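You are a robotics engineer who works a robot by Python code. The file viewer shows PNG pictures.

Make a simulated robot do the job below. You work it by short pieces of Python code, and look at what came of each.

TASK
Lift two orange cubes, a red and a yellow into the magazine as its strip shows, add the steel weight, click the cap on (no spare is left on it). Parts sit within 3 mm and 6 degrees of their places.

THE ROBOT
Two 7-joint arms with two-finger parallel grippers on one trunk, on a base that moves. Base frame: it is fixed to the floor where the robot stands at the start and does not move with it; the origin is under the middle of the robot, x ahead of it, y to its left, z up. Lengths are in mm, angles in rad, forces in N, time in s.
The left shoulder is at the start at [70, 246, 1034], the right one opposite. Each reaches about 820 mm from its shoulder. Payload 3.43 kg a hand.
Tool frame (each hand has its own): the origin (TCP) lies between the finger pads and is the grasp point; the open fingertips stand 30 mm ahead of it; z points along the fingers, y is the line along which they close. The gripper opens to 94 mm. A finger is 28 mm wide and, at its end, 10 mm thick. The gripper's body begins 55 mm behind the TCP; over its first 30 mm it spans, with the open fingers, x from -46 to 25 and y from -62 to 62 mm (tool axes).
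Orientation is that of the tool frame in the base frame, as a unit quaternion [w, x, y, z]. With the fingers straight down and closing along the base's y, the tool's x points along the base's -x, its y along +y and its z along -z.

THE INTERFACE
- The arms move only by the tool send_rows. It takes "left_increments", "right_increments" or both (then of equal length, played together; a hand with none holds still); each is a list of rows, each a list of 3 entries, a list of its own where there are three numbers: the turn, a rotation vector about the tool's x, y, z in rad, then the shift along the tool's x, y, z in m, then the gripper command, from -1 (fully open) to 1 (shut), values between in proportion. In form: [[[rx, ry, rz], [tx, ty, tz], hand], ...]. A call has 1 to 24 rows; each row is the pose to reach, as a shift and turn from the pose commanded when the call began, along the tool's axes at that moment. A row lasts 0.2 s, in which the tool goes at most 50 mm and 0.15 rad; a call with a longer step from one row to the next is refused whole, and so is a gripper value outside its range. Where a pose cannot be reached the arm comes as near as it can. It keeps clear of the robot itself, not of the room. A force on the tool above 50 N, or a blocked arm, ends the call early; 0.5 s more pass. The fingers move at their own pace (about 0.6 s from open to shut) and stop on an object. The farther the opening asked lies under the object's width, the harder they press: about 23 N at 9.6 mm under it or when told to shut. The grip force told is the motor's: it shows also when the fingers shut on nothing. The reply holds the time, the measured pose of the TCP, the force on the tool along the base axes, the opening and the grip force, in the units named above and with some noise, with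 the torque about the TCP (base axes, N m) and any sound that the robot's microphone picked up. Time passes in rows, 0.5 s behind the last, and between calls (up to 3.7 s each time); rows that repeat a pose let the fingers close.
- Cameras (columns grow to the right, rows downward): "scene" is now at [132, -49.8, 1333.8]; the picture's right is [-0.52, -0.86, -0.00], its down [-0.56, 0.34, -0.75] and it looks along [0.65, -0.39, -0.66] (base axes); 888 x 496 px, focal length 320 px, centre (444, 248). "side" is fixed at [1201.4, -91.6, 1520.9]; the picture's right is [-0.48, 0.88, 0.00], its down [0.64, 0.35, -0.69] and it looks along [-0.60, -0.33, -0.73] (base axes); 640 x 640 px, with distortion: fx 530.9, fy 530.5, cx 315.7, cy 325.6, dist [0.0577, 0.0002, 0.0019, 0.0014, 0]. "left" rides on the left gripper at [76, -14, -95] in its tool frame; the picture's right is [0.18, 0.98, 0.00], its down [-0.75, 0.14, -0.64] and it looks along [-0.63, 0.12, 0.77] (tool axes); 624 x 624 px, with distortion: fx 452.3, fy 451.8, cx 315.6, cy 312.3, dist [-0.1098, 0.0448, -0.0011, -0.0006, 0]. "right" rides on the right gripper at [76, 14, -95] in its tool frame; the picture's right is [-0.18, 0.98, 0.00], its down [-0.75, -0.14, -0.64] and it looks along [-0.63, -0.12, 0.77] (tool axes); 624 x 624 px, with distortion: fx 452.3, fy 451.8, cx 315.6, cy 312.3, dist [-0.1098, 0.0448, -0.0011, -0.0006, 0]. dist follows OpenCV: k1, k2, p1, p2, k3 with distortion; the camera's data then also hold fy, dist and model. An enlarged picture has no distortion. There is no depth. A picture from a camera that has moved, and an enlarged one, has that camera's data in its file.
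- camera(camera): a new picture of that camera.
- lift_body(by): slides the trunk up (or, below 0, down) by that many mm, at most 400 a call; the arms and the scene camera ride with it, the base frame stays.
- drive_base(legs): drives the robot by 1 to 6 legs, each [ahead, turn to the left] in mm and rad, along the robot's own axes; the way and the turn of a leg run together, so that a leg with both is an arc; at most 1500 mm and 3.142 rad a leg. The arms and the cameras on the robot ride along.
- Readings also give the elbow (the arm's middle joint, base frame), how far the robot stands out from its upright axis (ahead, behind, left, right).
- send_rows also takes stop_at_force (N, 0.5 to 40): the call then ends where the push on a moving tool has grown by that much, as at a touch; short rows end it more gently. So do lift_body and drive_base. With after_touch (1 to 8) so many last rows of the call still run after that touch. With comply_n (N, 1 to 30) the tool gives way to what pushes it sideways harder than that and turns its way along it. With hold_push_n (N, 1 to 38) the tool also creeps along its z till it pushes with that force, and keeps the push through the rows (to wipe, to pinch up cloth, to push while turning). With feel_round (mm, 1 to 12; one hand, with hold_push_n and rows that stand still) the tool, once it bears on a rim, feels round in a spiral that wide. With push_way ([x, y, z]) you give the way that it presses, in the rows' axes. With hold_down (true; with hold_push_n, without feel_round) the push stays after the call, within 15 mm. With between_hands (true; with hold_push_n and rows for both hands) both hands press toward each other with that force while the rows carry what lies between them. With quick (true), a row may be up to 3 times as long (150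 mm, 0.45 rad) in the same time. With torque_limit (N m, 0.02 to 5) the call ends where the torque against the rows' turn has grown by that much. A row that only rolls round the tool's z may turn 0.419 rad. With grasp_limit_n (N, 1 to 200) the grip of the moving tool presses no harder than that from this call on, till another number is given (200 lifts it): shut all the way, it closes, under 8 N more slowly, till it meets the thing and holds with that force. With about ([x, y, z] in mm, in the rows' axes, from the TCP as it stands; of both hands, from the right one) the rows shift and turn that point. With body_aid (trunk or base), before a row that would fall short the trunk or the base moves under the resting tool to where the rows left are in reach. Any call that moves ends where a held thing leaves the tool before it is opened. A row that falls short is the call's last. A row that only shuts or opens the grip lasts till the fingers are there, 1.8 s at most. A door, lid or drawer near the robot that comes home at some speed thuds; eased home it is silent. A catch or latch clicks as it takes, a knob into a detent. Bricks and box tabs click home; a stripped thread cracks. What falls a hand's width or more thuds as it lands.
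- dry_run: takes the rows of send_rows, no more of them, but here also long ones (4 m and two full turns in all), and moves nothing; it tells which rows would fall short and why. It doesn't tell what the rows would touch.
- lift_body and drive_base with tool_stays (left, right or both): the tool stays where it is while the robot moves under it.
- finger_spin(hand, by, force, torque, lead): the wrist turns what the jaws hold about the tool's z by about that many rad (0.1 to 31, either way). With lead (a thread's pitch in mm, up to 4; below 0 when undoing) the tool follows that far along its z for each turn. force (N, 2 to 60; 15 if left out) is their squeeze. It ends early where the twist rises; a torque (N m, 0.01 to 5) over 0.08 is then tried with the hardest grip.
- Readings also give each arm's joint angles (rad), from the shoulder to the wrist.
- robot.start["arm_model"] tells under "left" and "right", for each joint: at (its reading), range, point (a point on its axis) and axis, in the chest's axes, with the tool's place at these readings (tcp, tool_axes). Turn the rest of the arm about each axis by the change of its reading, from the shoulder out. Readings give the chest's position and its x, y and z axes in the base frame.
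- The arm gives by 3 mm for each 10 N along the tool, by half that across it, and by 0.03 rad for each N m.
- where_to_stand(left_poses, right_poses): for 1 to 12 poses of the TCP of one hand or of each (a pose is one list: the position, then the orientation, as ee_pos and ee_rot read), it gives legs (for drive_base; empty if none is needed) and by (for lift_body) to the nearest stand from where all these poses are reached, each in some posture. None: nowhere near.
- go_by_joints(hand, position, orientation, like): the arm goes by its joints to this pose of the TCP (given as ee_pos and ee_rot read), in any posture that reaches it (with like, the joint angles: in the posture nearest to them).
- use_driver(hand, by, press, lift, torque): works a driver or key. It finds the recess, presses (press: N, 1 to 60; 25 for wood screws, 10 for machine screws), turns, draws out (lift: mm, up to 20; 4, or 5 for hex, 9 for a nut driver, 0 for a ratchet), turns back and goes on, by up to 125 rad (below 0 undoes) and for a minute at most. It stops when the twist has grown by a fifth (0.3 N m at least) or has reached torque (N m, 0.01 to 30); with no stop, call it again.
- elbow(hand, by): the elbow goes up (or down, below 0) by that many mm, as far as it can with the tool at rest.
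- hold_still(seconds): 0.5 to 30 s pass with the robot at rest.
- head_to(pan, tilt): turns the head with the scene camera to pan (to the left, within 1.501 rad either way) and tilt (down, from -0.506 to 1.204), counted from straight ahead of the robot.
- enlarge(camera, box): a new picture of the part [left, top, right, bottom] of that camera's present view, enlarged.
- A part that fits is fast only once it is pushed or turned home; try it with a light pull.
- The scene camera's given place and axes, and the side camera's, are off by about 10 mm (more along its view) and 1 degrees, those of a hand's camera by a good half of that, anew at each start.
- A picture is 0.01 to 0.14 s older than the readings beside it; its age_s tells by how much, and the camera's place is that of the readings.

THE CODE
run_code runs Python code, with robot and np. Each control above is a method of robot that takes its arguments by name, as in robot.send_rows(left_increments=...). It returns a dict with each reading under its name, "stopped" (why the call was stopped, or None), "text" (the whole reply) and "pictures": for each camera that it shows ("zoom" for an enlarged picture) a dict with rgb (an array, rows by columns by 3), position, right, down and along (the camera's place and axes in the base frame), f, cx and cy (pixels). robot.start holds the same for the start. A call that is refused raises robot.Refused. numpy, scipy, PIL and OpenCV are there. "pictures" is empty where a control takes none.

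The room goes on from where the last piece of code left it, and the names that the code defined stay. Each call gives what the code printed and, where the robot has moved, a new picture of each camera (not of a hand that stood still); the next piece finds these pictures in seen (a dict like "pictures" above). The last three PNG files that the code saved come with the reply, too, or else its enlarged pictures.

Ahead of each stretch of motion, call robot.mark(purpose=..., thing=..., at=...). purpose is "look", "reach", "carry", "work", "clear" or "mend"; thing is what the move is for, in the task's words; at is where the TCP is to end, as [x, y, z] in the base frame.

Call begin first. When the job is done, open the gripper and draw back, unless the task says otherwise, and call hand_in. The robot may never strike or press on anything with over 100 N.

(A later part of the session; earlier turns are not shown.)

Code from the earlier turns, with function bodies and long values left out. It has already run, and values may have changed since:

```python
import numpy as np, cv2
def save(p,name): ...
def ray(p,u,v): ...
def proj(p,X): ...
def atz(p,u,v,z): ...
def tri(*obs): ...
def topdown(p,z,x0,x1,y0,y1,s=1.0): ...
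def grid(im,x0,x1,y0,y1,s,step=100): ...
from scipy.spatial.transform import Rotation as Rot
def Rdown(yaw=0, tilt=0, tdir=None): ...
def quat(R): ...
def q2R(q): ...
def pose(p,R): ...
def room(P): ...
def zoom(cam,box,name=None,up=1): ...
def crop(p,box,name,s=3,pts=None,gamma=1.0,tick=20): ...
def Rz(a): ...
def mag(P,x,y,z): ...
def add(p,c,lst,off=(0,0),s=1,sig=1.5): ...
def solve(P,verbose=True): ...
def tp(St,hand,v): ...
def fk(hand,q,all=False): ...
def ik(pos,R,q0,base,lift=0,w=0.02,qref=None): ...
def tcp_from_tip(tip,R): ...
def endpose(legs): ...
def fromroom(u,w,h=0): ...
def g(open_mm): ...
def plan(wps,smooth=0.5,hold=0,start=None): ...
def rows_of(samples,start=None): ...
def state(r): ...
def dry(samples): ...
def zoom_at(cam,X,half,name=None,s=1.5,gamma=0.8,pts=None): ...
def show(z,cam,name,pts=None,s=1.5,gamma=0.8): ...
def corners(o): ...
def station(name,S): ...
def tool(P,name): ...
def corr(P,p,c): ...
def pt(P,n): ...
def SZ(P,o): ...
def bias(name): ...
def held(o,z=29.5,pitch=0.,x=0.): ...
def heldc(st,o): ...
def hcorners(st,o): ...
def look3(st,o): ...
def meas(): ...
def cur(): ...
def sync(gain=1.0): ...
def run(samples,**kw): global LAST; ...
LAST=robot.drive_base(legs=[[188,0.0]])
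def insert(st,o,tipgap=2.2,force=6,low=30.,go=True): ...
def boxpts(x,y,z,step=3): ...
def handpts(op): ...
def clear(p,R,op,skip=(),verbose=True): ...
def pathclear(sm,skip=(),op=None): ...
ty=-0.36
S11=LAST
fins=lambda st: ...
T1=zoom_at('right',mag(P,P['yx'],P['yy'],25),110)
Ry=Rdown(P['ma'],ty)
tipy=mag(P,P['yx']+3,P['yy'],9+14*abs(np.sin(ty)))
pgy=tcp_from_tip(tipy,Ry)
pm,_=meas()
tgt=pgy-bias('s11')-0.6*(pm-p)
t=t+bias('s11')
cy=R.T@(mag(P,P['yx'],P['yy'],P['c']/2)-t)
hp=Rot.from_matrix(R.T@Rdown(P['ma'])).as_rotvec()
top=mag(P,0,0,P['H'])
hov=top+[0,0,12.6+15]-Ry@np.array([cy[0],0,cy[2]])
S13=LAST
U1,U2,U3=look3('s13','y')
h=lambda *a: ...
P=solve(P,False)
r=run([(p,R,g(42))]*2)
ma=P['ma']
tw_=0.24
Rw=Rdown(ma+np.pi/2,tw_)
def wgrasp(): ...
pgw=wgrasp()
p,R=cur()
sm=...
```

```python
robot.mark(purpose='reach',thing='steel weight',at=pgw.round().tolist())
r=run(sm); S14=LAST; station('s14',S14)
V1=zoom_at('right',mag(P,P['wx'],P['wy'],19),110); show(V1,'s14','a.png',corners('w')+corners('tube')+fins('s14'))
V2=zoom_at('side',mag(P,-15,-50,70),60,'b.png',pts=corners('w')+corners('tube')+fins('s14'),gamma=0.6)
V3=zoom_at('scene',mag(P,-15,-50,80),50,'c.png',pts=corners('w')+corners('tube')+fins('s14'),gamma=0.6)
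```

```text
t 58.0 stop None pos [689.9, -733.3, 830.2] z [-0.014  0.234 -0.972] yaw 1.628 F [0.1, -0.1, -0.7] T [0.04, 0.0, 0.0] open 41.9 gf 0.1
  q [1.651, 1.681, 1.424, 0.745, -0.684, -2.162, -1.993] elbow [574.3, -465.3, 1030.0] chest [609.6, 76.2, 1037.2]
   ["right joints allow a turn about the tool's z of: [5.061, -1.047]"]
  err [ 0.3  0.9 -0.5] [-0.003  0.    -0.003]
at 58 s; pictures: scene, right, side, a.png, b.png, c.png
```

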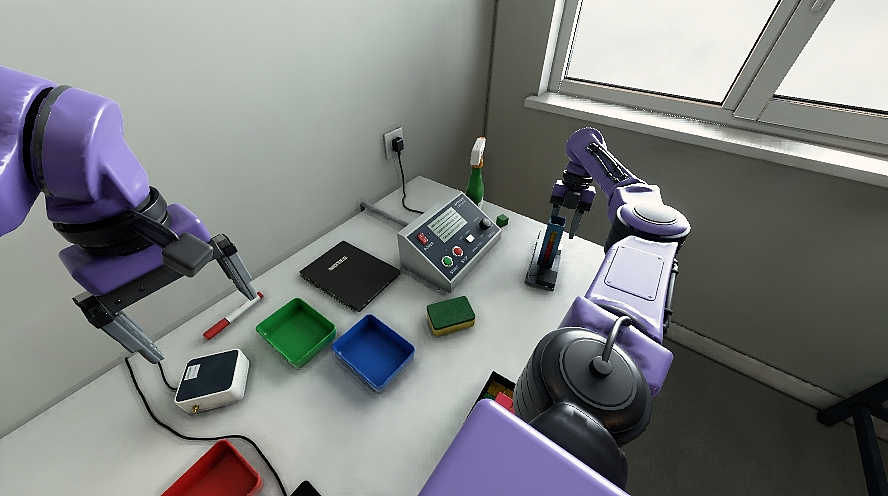

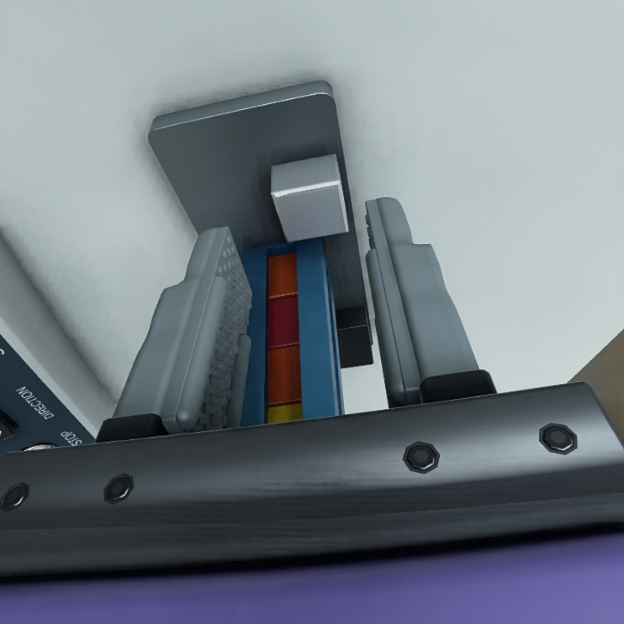

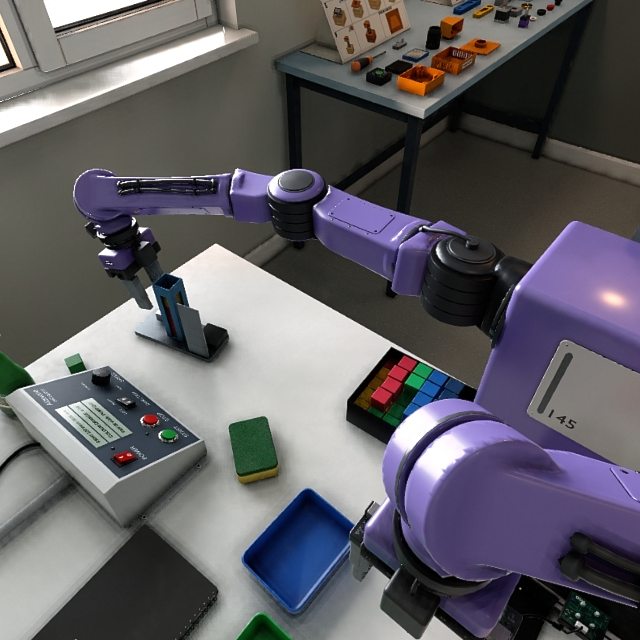

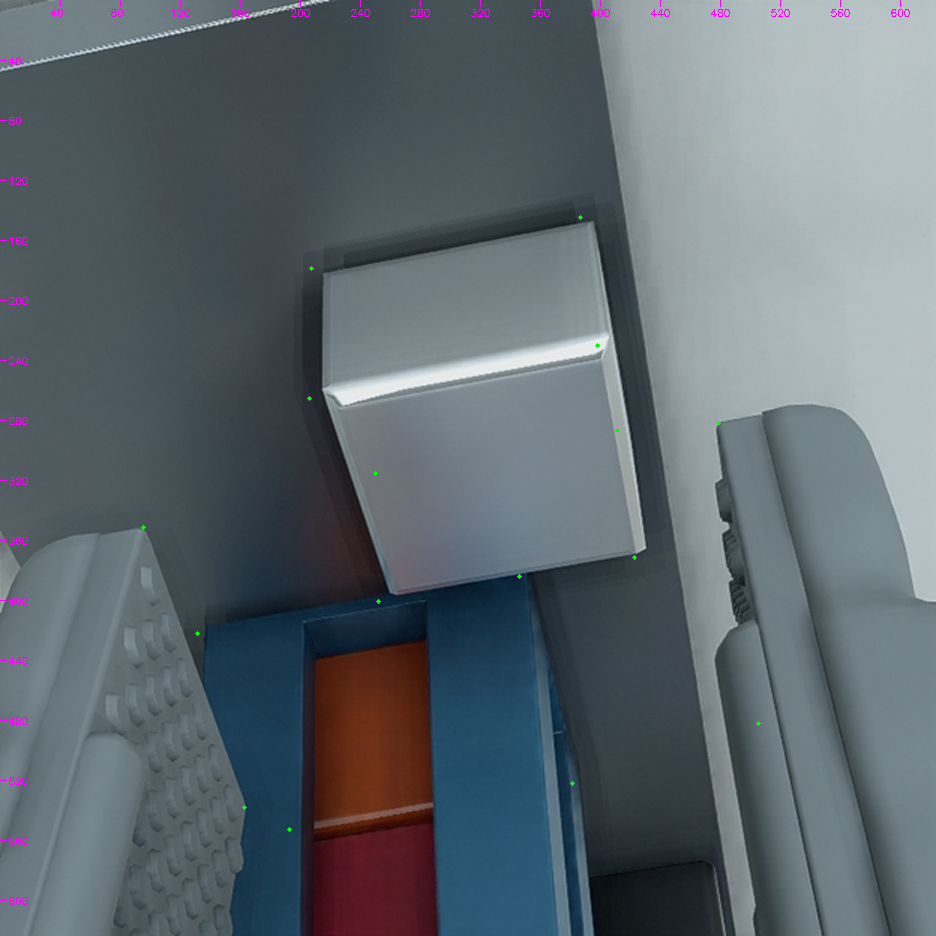

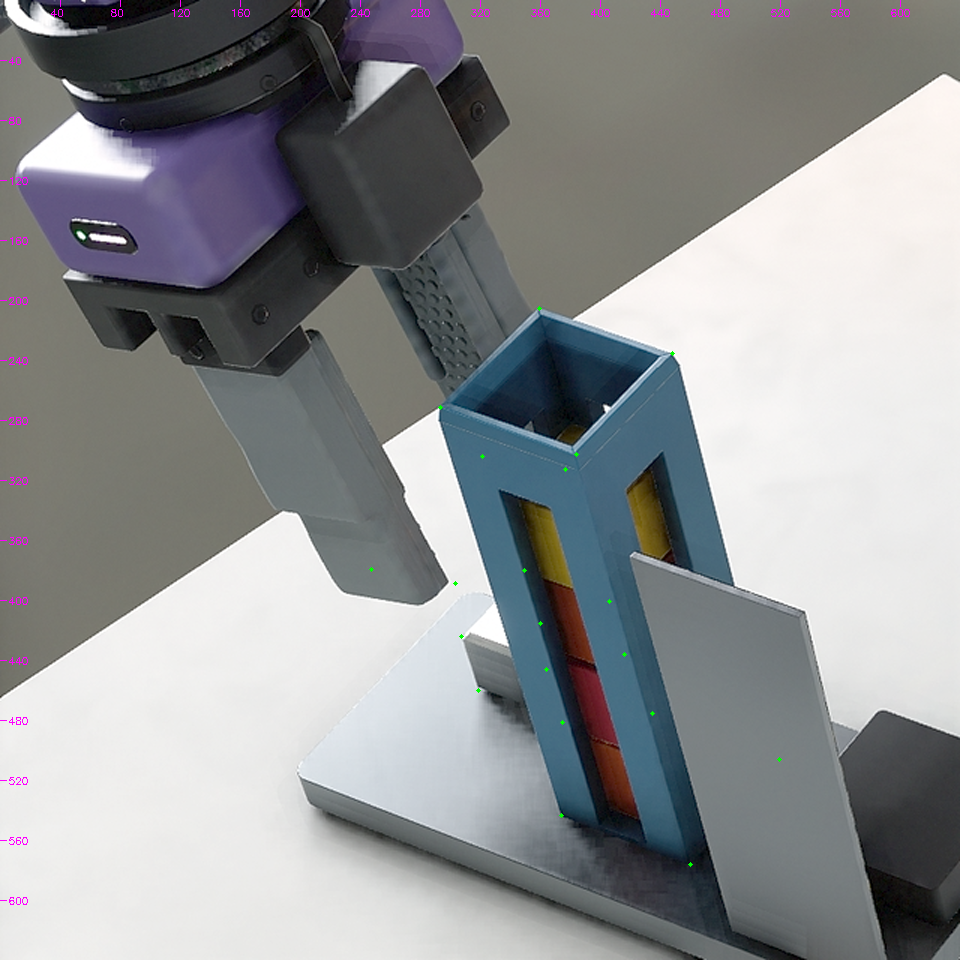

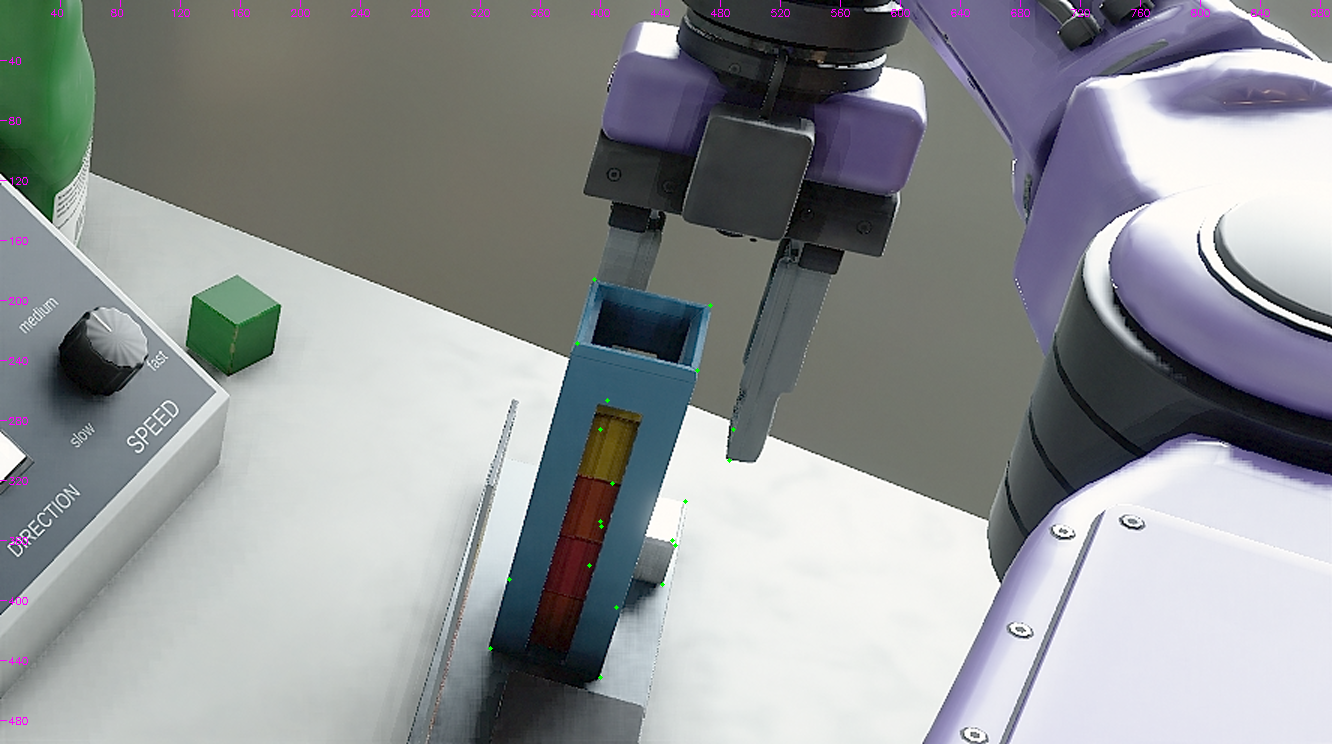

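```python
add(V1,'s14',[(('w',1,-1,1),(321,396)),(('w',-1,-1,1),(610,343)),(('w',-1,1,1),(648,556)),(('w',1,1,1),(391,601)),(('w',1,-1,0),(323,272)),(('w',-1,-1,0),(593,220)),
  (('tube',1,-1,0),(206,628)),(('fin','s14',1,-1),(144,527)),(('fin','s14',1,1),(718,423)),(('fin','s14',-1,-1),(245,807))],(0,0),1.5,2)
add(V3,'scene',[(('fin','s14',-1,1),(728,461)),(('tube',1,1,1),(575,344)),(('tube',-1,1,1),(696,371)),(('tube',-1,-1,1),(709,307)),(('tube',1,-1,1),(593,281))],(0,0),1.5,1.5)
add(V2,'side',[(('fin','s14',-1,-1),(450,582))],(0,0),1.5,1.5)
P=solve(P,False); print(bias('s14'),P['wx'],P['wy'],P['wa'],P['ww'],P['wh'])
ma=P['ma']; Rw=Rdown(ma+np.pi/2,tw_); pgw=wgrasp()
pm,_=meas(); p,_=cur(); tgt=pgw-bias('s14')-0.6*(pm-p)
r=run(plan([(tgt,Rw,g(38),70)],smooth=0.4)+[(tgt,Rw,1.0)]*2); S15=LAST
assert 20<r['right_opening']<28 and r['stopped'] is None
t,R=meas(); t=t+bias('s14'); cw=R.T@(mag(P,P['wx'],P['wy'],P['wh']/2)-t); print(cw)
hp=Rot.from_matrix(R.T@Rdown(ma+np.pi/2)).as_rotvec(); print(hp)
held('w',cw[2],hp[1],cw[0])
top=mag(P,0,0,P['H']); hov=top+[0,0,9.4+14]-Rw@np.array([cw[0],0,cw[2]])
p,R=cur()
sm=plan([(p-Rw[:,2]*60+[0,0,8],Rw,1,140),(mag(P,-14,-66,196),Rw,1,170),(hov+[-1,-10,16],Rw,1,140),(hov,Rw,1,70)])
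pathclear(sm,('y','w'))
print([round(float(np.linalg.norm(np.maximum(np.abs((a+b@cw-mag(P,0,0,67))@Rz(P['ma']))-[32,32,76.5],0)))) for a,b,_ in sm])
robot.mark(purpose='carry',thing='steel weight',at=(hov-[0,0,20]).round().tolist())
r=run(sm); S16=LAST; station('s16',S16)
W1,W2,W3=look3('s16','w')
```

```text
[ 0.821 -0.278  0.291] -19.892696142177453 -49.9720208243777 0.05466460323505051 12.93941359821637 18.882214280658886
t 60.3 stop None pos [687.1, -724.6, 791.3] z [-0.015  0.238 -0.971] yaw 1.627 F [0.0, 0.1, 0.2] T [0.01, -0.02, -0.01] open 25.4 gf 22.8
  q [1.616, 1.712, 1.304, 0.815, -0.668, -1.988, -2.075] elbow [566.3, -461.7, 1028.2] chest [609.7, 76.1, 1037.2]
   ["right joints allow a turn about the tool's z of: [5.061, -0.873]"]
  err [-0.8  0.1 -0.5] [ 0.001  0.002 -0.004]
[-2.878 -0.985 31.686]
[ 0.001  0.241 -0.004]
clearance [11.2, 14.5, 26.1, 31.9, 31.0, 29.2, 35.4, 35.9, 28.7, 22.9, 20.5] (9.9, 'fin+1', 'plate')
[19, 22, 27, 29, 28, 23, 22, 25, 21, 16, 13]
t 62.8 stop None pos [706.9, -673.3, 939.4] z [-0.015  0.236 -0.972] yaw 1.628 F [0.0, 0.4, -0.4] T [-0.04, -0.03, 0.01] open 25.4 gf 23.1
  q [1.436, 1.869, 1.922, 1.178, -0.389, -2.616, -1.381] elbow [524.7, -450.5, 1051.8] chest [610.6, 75.7, 1034.7]
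   ["right joints allow a turn about the tool's z of: [5.585, -1.745]"]
  err [1.1 0.4 0.4] [-0.002  0.002 -0.003]
at 63 s; pictures: scene, right, side, a.png, b.png, c.png
```

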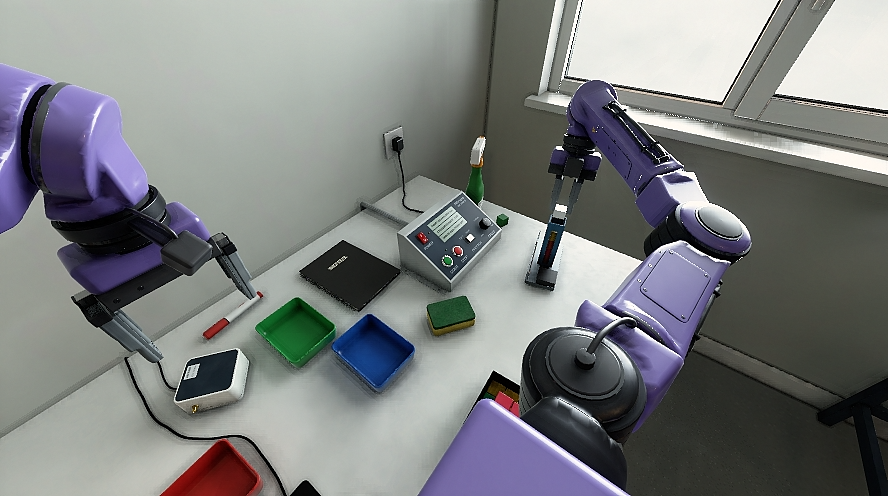

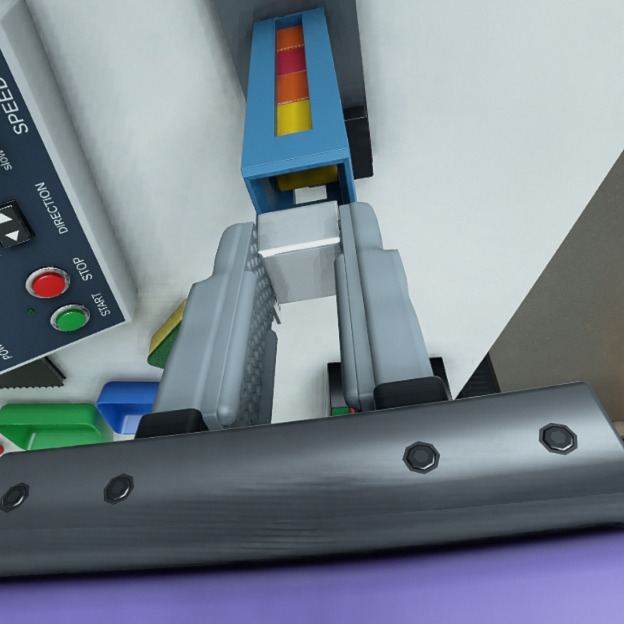

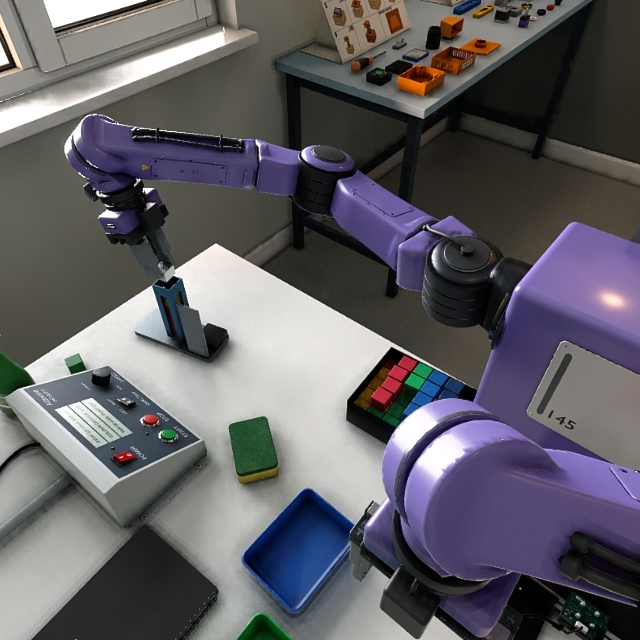

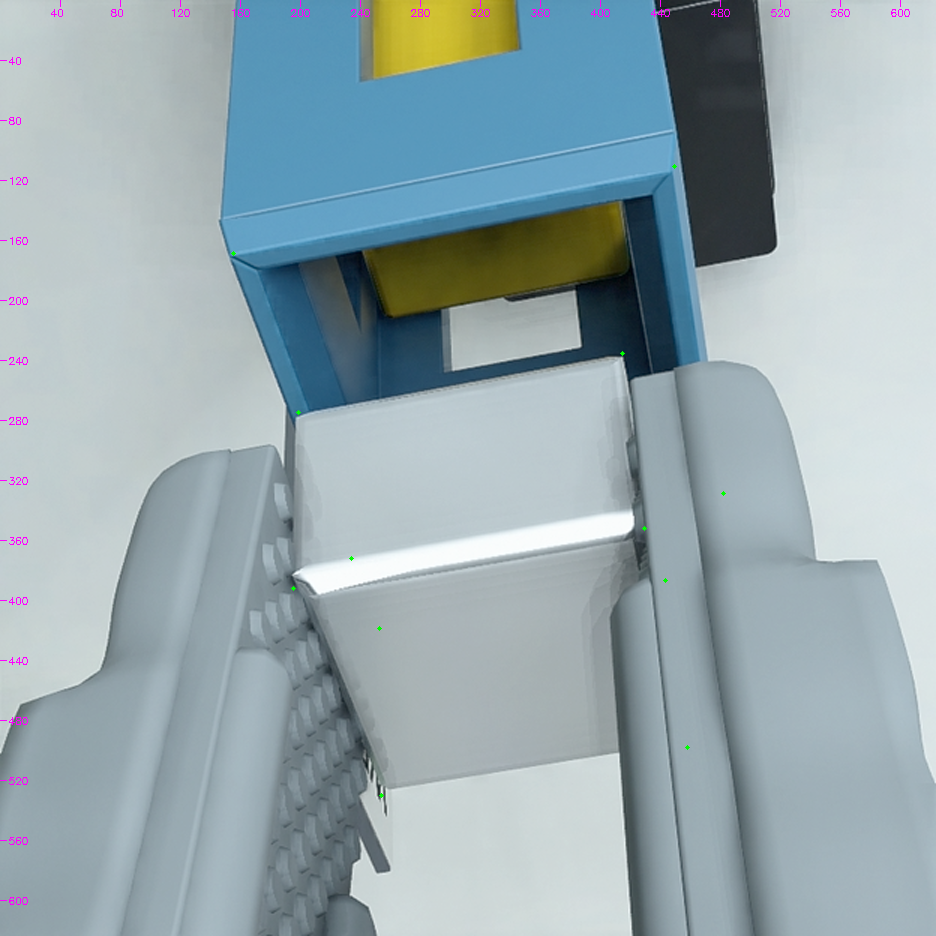

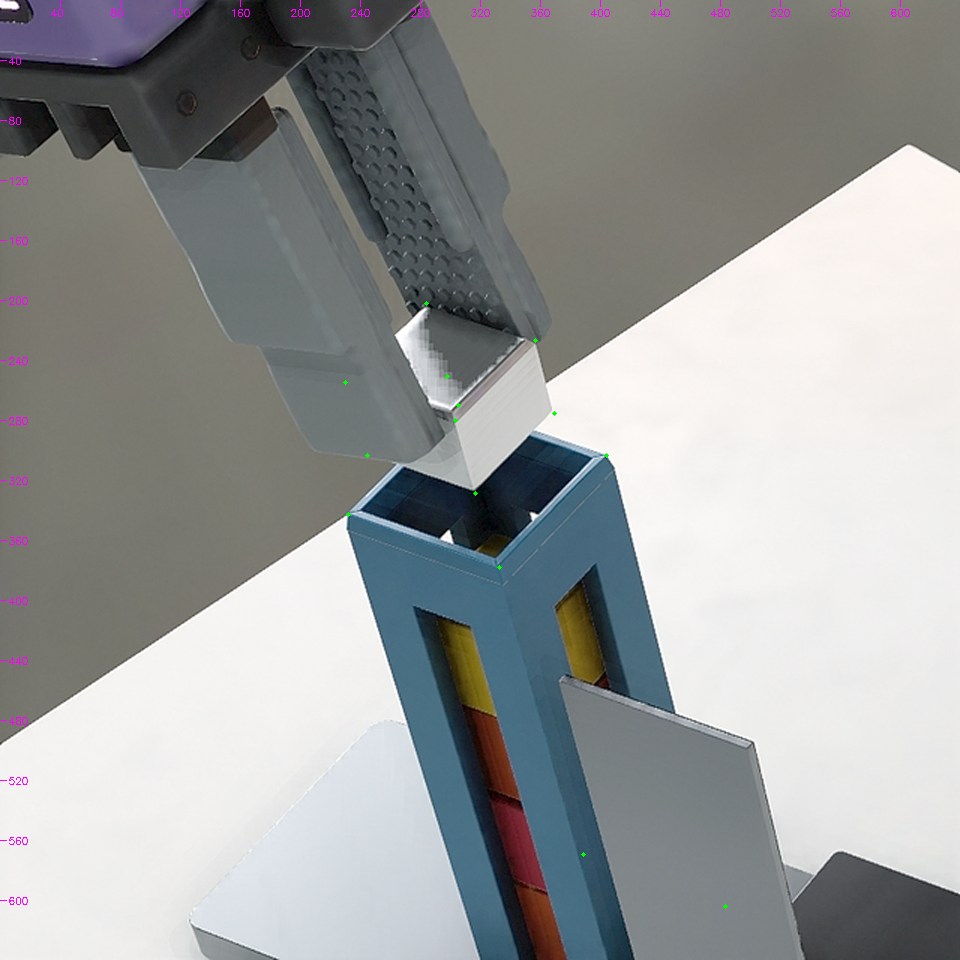

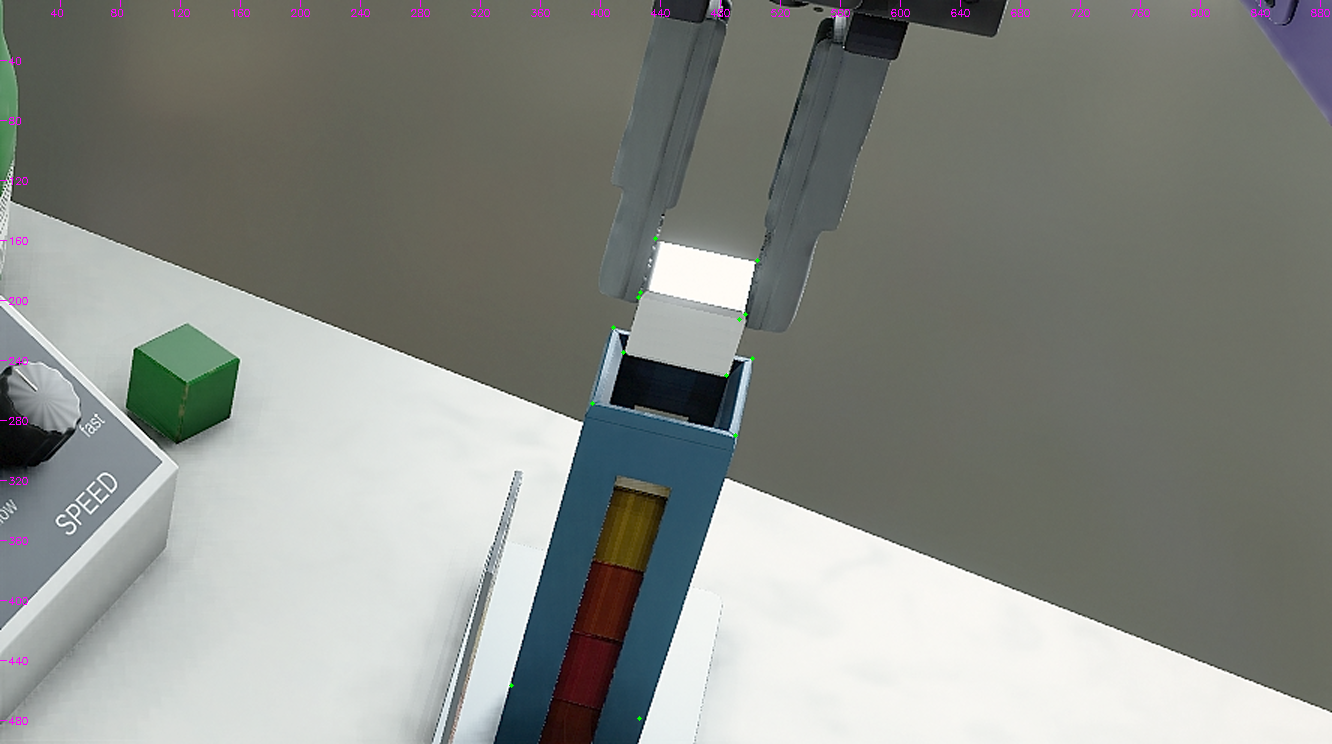

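```python
h=lambda *a:('held','s16','w')+a
add(W1,'s16',[(('tube',1,-1,1),(232,258)),(('tube',-1,-1,1),(673,170)),(h(-1,-1,0),(296,416)),(h(-1,1,0),(623,355)),(h(-1,-1,1),(293,585)),(h(-1,1,1),(641,524)),(h(1,-1,1),(380,791)),
   (('fin','s16',1,1),(631,379)),(('fin','s16',1,-1),(274,444))],(0,0),1.5,2)
add(W2,'side',[(h(1,-1,0),(473,491)),(h(1,1,0),(553,411)),(h(1,1,1),(535,339)),(h(1,-1,1),(456,408)),(h(-1,1,1),(426,304))],(0,0),1.5,1.5)
add(W3,'scene',[(h(1,-1,0),(625,353)),(h(1,1,0),(728,377)),(h(1,1,1),(746,314)),(h(1,-1,1),(641,292)),(('tube',1,1,1),(592,404)),(('tube',-1,1,1),(735,436)),(('tube',-1,-1,1),(752,359)),(('tube',1,-1,1),(613,329))],(0,0),1.5,1.5)
P=solve(P,False); print(bias('s16'),[round(P['w'+k],3) for k in('hx','hy','hz','hpa')],heldc('s16','w')[0]-mag(P,0,0,P['H']))
def insert(st,o,tipgap=2.2,force=6,low=30.,go=True,yaw=0.):
    c,Rc=heldc(st,o); t,R=tool(P,st); top=mag(P,0,0,P['H']); p,Rr=cur(); pm,Rme=meas()
    dR=Rot.from_matrix(Rdown(P['ma']+yaw)@Rc.T)
    d=top-(t+dR.apply(c-t)); dz=top[2]+tipgap+low-t[2]
    b=pm*0.5+p*0.5
    Rb=Rot.from_rotvec(0.5*Rot.from_matrix(Rme@Rr.T).as_rotvec()).as_matrix()@Rr
    Rn=dR.as_matrix()@Rb
    sm=plan([(b+[d[0],d[1],dz*0.35],Rn,1,25),(b+[d[0],d[1],dz],Rn,1,25)],smooth=0.2)
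    print('shift',d[:2].round(1),round(dz,1),dR.as_rotvec().round(3),'cmd shift',(sm[-1][0]-p).round(1))
    return run(sm,stop_at_force=force) if go else sm
r=insert('s16','w',tipgap=1.3,low=32.5,yaw=np.pi/2)
assert r['stopped'] is None
p,R=cur()
robot.mark(purpose='clear',thing='steel weight',at=(p+[0,0,25]).round().tolist())
r=run([(p,R,g(44))]*2)
X1=zoom_at('scene',mag(P,0,0,100),42,'a.png',gamma=0.6)
X2=zoom_at('right',mag(P,0,0,120),90,'b.png',gamma=0.7)
X3=zoom_at('side',mag(P,0,0,100),54,'c.png',gamma=0.6)
# finger outline in tool axes, from the scene view taken along the fingers' width
cw3=corr(P,W3,'scene'); t,R=tool(P,'s16')
def ontool(cam,X,Y,x):
    o,d=ray(cam,X/1.5,Y/1.5); o=R.T@(o-t); d=R.T@d; return (o+d*(x-o[0])/d[0]).round(1)
for X,Y in [(747,329),(786,331),(797,318),(819,234),(835,228),(889,60),(906,28),(600,291),(622,190),(611,182),(651,25)]: print(ontool(cw3,X,Y,-13))
```

```text
[-0.297 -0.377  0.13 ] [np.float64(-2.995), np.float64(-0.049), np.float64(31.916), np.float64(0.233)] [ 0.876  0.067 23.663]
shift [-0.8  0.1] -20.2 [-0.006  0.001  0.001] cmd shift [ -0.4   0.3 -20. ]
t 64.4 stop None pos [705.4, -673.4, 919.5] z [-0.013  0.23  -0.973] yaw 1.636 F [0.3, -0.1, -1.9] T [-0.01, 0.02, -0.03] open 25.4 gf 22.7
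  q [1.506, 1.888, 1.819, 1.21, -0.476, -2.512, -1.473] elbow [520.3, -447.2, 1046.4] chest [610.6, 75.6, 1034.7]
   ["right joints allow a turn about the tool's z of: [5.76, -1.745]"]
  err [-0.2 -0.   0.4] [-0.001 -0.004  0.006]
t 65.1 stop None pos [705.7, -673.6, 919.1] z [-0.019  0.227 -0.974] yaw 1.637 F [-0.1, 0.4, 0.5] T [-0.01, -0.02, 0.02] open 44.2 gf 0.1
  q [1.504, 1.885, 1.819, 1.21, -0.482, -2.513, -1.47] elbow [520.3, -447.2, 1046.4] chest [610.6, 75.7, 1034.7]
   ["right joints allow a turn about the tool's z of: [5.76, -1.745]"]
  err [ 0.1 -0.2 -0.1] [-0.003  0.002  0.005]
[-13.   14.3  31.2]
[-13.   23.3  29.5]
[-13.   24.9  25.6]
[-13.   24.    3.2]
[-13.   27.2   0.9]
[-13.   27.5 -42.1]
[-13.   29.  -50.3]
[-13.  -22.7  29.7]
[-13.  -24.    2.5]
[-13.  -27.1   1. ]
[-13.  -27.6 -39.7]
at 65 s; pictures: scene, right, side, a.png, b.png, c.png
```

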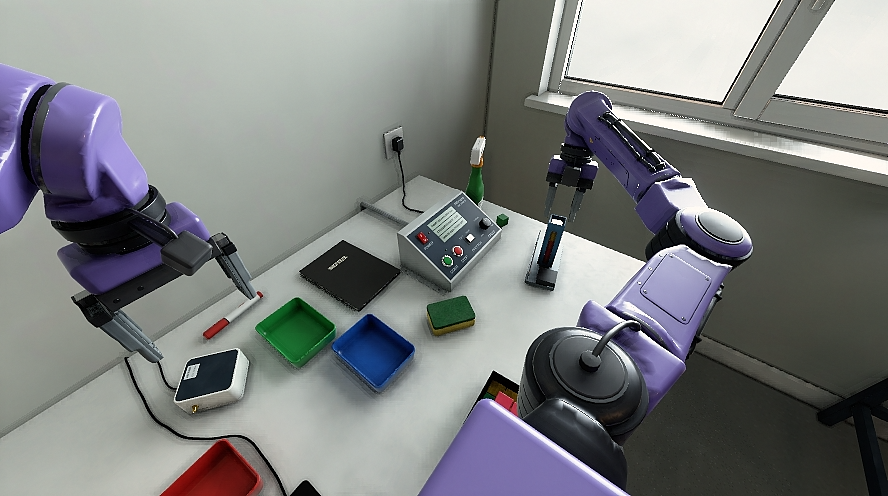

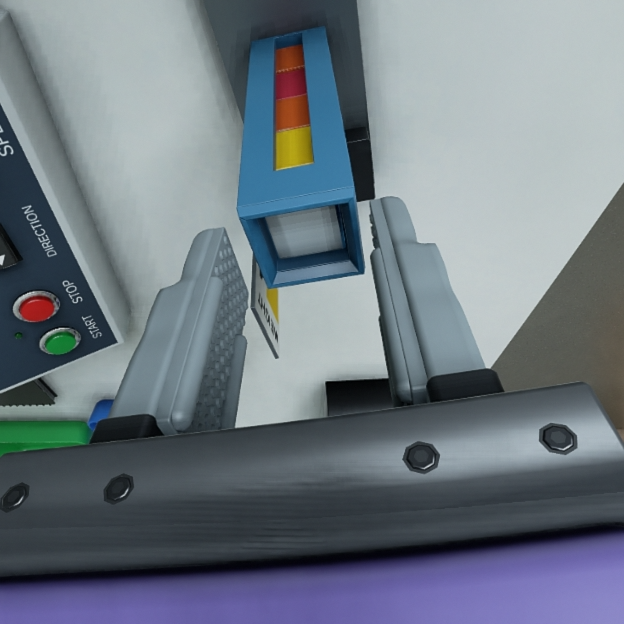

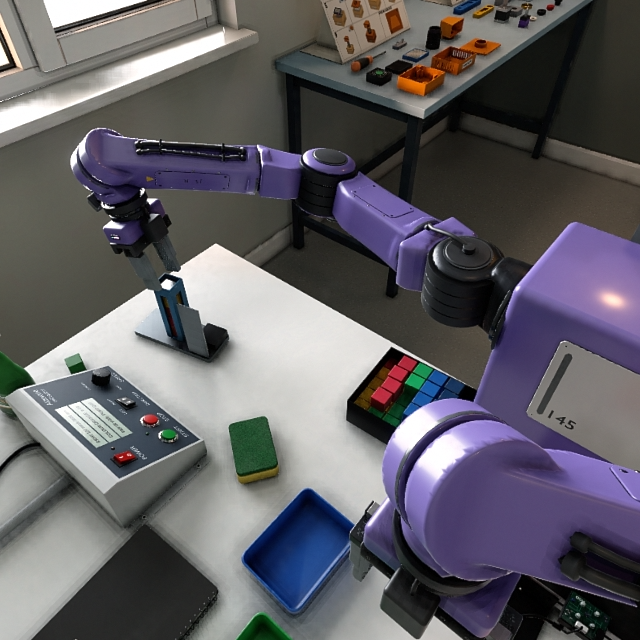

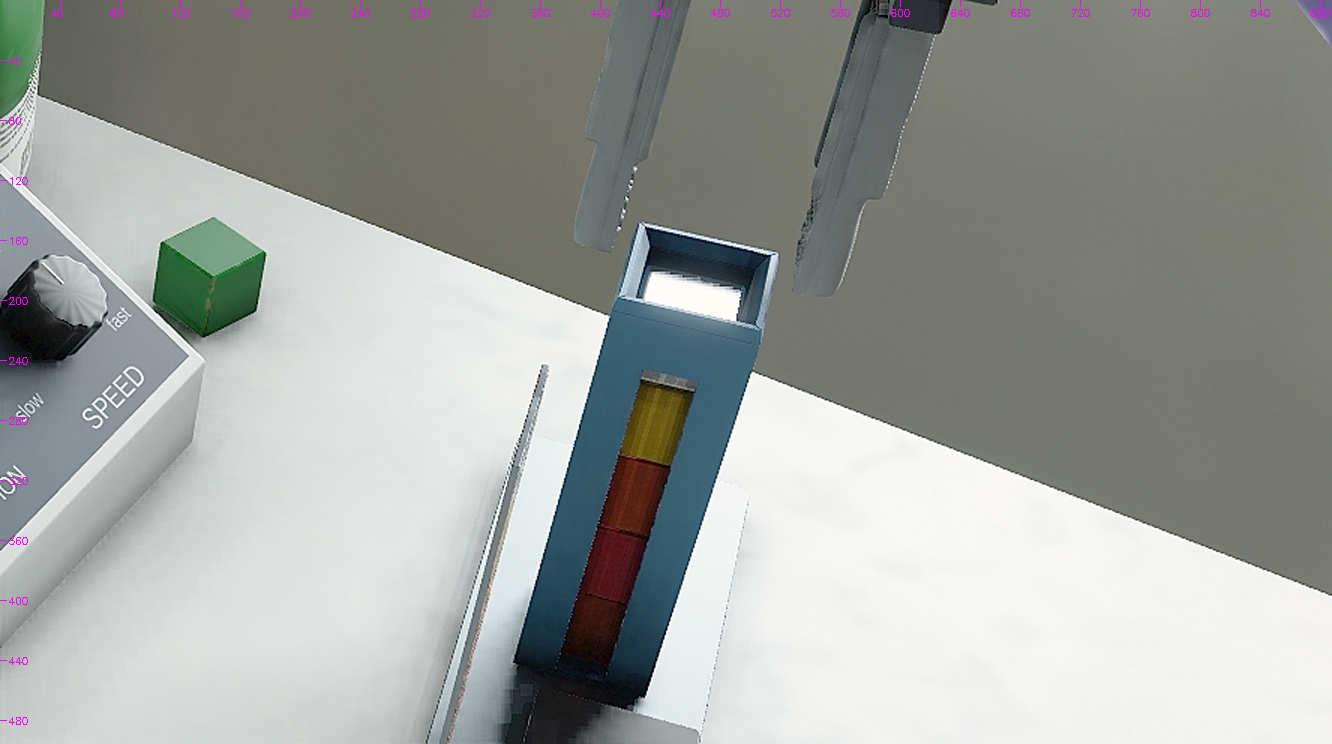

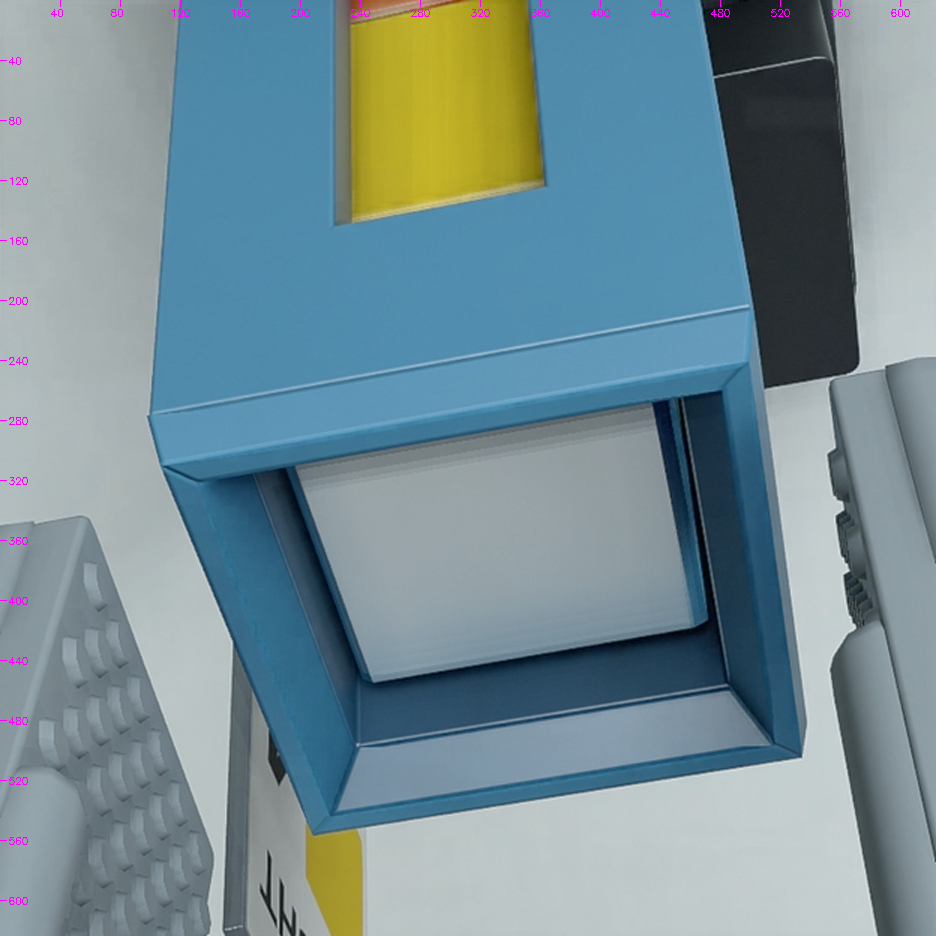

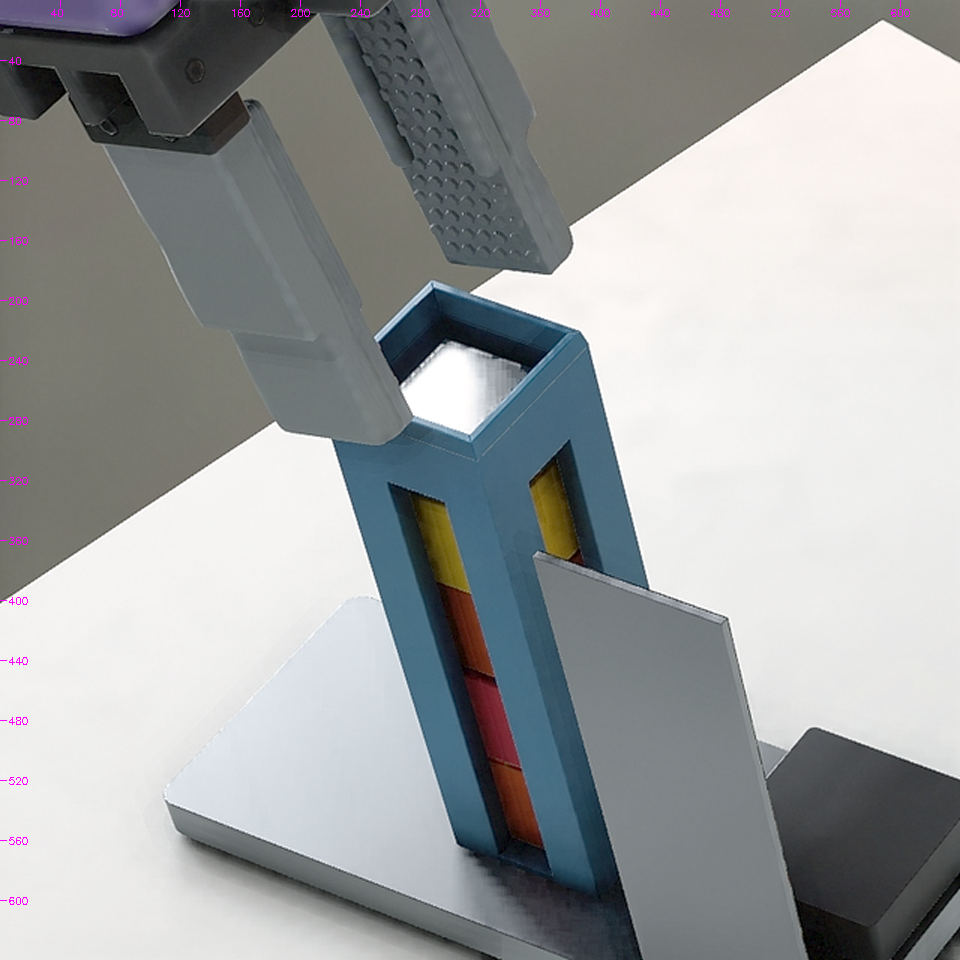

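```python
def handpts(op):
    d={}
    for s in(-1,1):
        yy=lambda t:tuple(sorted((s*op/2,s*(op/2+t))))
        d['fin%+d'%s]=np.r_[boxpts((-14,14),yy(12),(2,30),2),boxpts((-15,15),yy(15),(-45,2),2),boxpts((-16,16),yy(16.5),(-55,-45))]
    d['rail']=boxpts((-25,25),(-53,53),(-75,-55)); d['box']=boxpts((-46,-25),(-18,18),(-102,-57)); d['hous']=boxpts((-29,29),(-53,53),(-108,-75))
    d['wrist']=boxpts((-45,45),(-45,45),(-170,-108),6); d['cam']=boxpts((60,110),(-6,34),(-135,-86),5)
    return d
ma=P['ma']; tc=0.40; Rc_=Rdown(ma,tc)
def cgrasp(): return tcp_from_tip(mag(P,P['cx']-7,P['cy'],2.2+14*np.sin(tc)),Rc_)
pgc=cgrasp(); print(clear(pgc,Rc_,53,('y','w','cap')))
p,R=cur()
sm=plan([(p+[0,0,24],R,g(46),110),(mag(P,-62,40,188),Rdown(ma+0.35,0.33),g(54),170),(pgc-Rc_[:,2]*90,Rc_,g(54),170),(pgc-Rc_[:,2]*35,Rc_,g(54),120)])
pathclear(sm,('y','w')); dry(sm); dry([(sm[-1][0],Rc_,0.),(pgc,Rc_,0.),(pgc-Rc_[:,2]*140,Rc_,0.),(tcp_from_tip(mag(P,-7,0,160),Rc_),Rc_,0.),(tcp_from_tip(mag(P,-7,0,125),Rc_),Rc_,0.)])
```

```text
[(2.2, 'fin-1', 'plate'), (2.6, 'fin-1', 'tube'), (2.7, 'fin+1', 'plate'), (10.0, 'rail', 'tube')]
clearance [5.7, 13.7, 21.7, 24.2, 23.9, 23.6, 23.3, 23.0, 22.7, 23.9, 27.0, 25.7, 16.7, 15.4, 17.7, 15.3, 9.1, 5.7, 5.2] (4.0, 'fin-1', 'tube')
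19 every row is in reach
5 every row is in reach
at 65 s; pictures: scene, side
```

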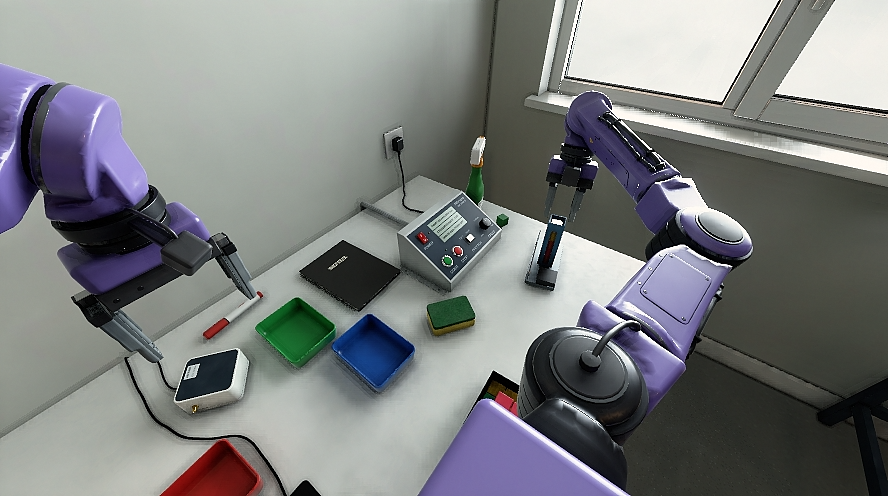

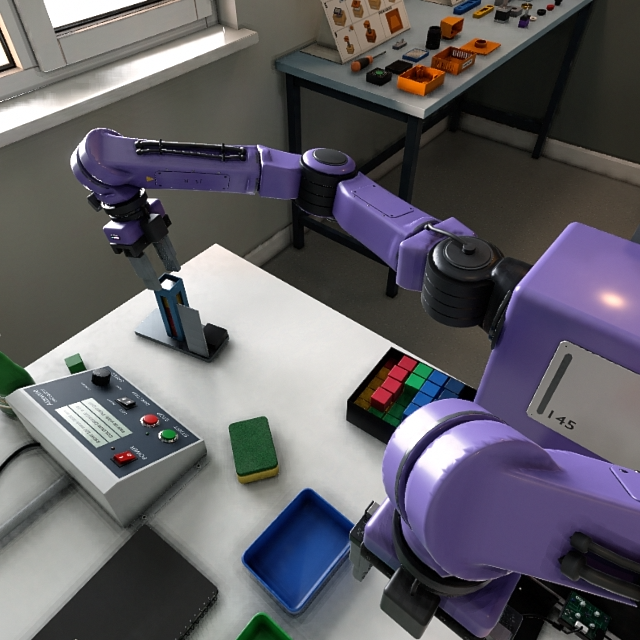

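```python
sm=plan([(p+[0,0,24],R,g(46),110),(mag(P,-64,42,188),Rdown(ma+0.35,0.33),g(54),170),(pgc-Rc_[:,2]*95+[-3,2,0],Rc_,g(54),170),(pgc-Rc_[:,2]*42+[-2,1,0],Rc_,g(54),110)])
pathclear(sm,('y','w'))
robot.mark(purpose='reach',thing='cap',at=pgc.round().tolist())
r=run(sm); S17=LAST; station('s17',S17)
pts=corners('cap')+corners('tube')+fins('s17')
Y1=zoom_at('right',mag(P,P['cx'],P['cy']-8,18),130); show(Y1,'s17','a.png',pts,gamma=0.55)
Y2=zoom_at('side',mag(P,-15,50,40),54,'b.png',pts=pts,gamma=0.55)
Y3=zoom_at('scene',mag(P,-15,60,40),42,'c.png',pts=pts,gamma=0.55)
```

```text
clearance [5.8, 13.8, 21.9, 24.2, 23.9, 23.6, 23.3, 22.9, 22.7, 24.7, 27.8, 26.2, 18.6, 19.6, 22.5, 20.2, 13.7, 9.5, 8.2] (4.0, 'fin-1', 'tube')
t 69.5 stop None pos [653.6, -602.8, 826.1] z [ 0.389  0.025 -0.921] yaw 0.06 F [0.0, -0.3, 0.8] T [-0.04, 0.0, -0.04] open 53.2 gf 0.1
  q [1.592, 2.494, 1.475, 1.815, -0.838, -1.501, -0.555] elbow [383.2, -330.8, 1025.2] chest [609.4, 76.1, 1034.9]
   ["right joints allow a turn about the tool's z of: [5.061, -2.793]"]
  err [ 1.2 -0.7 -0. ] [ 0.002 -0.001 -0.   ]
at 69 s; pictures: scene, right, side, a.png, b.png, c.png
```

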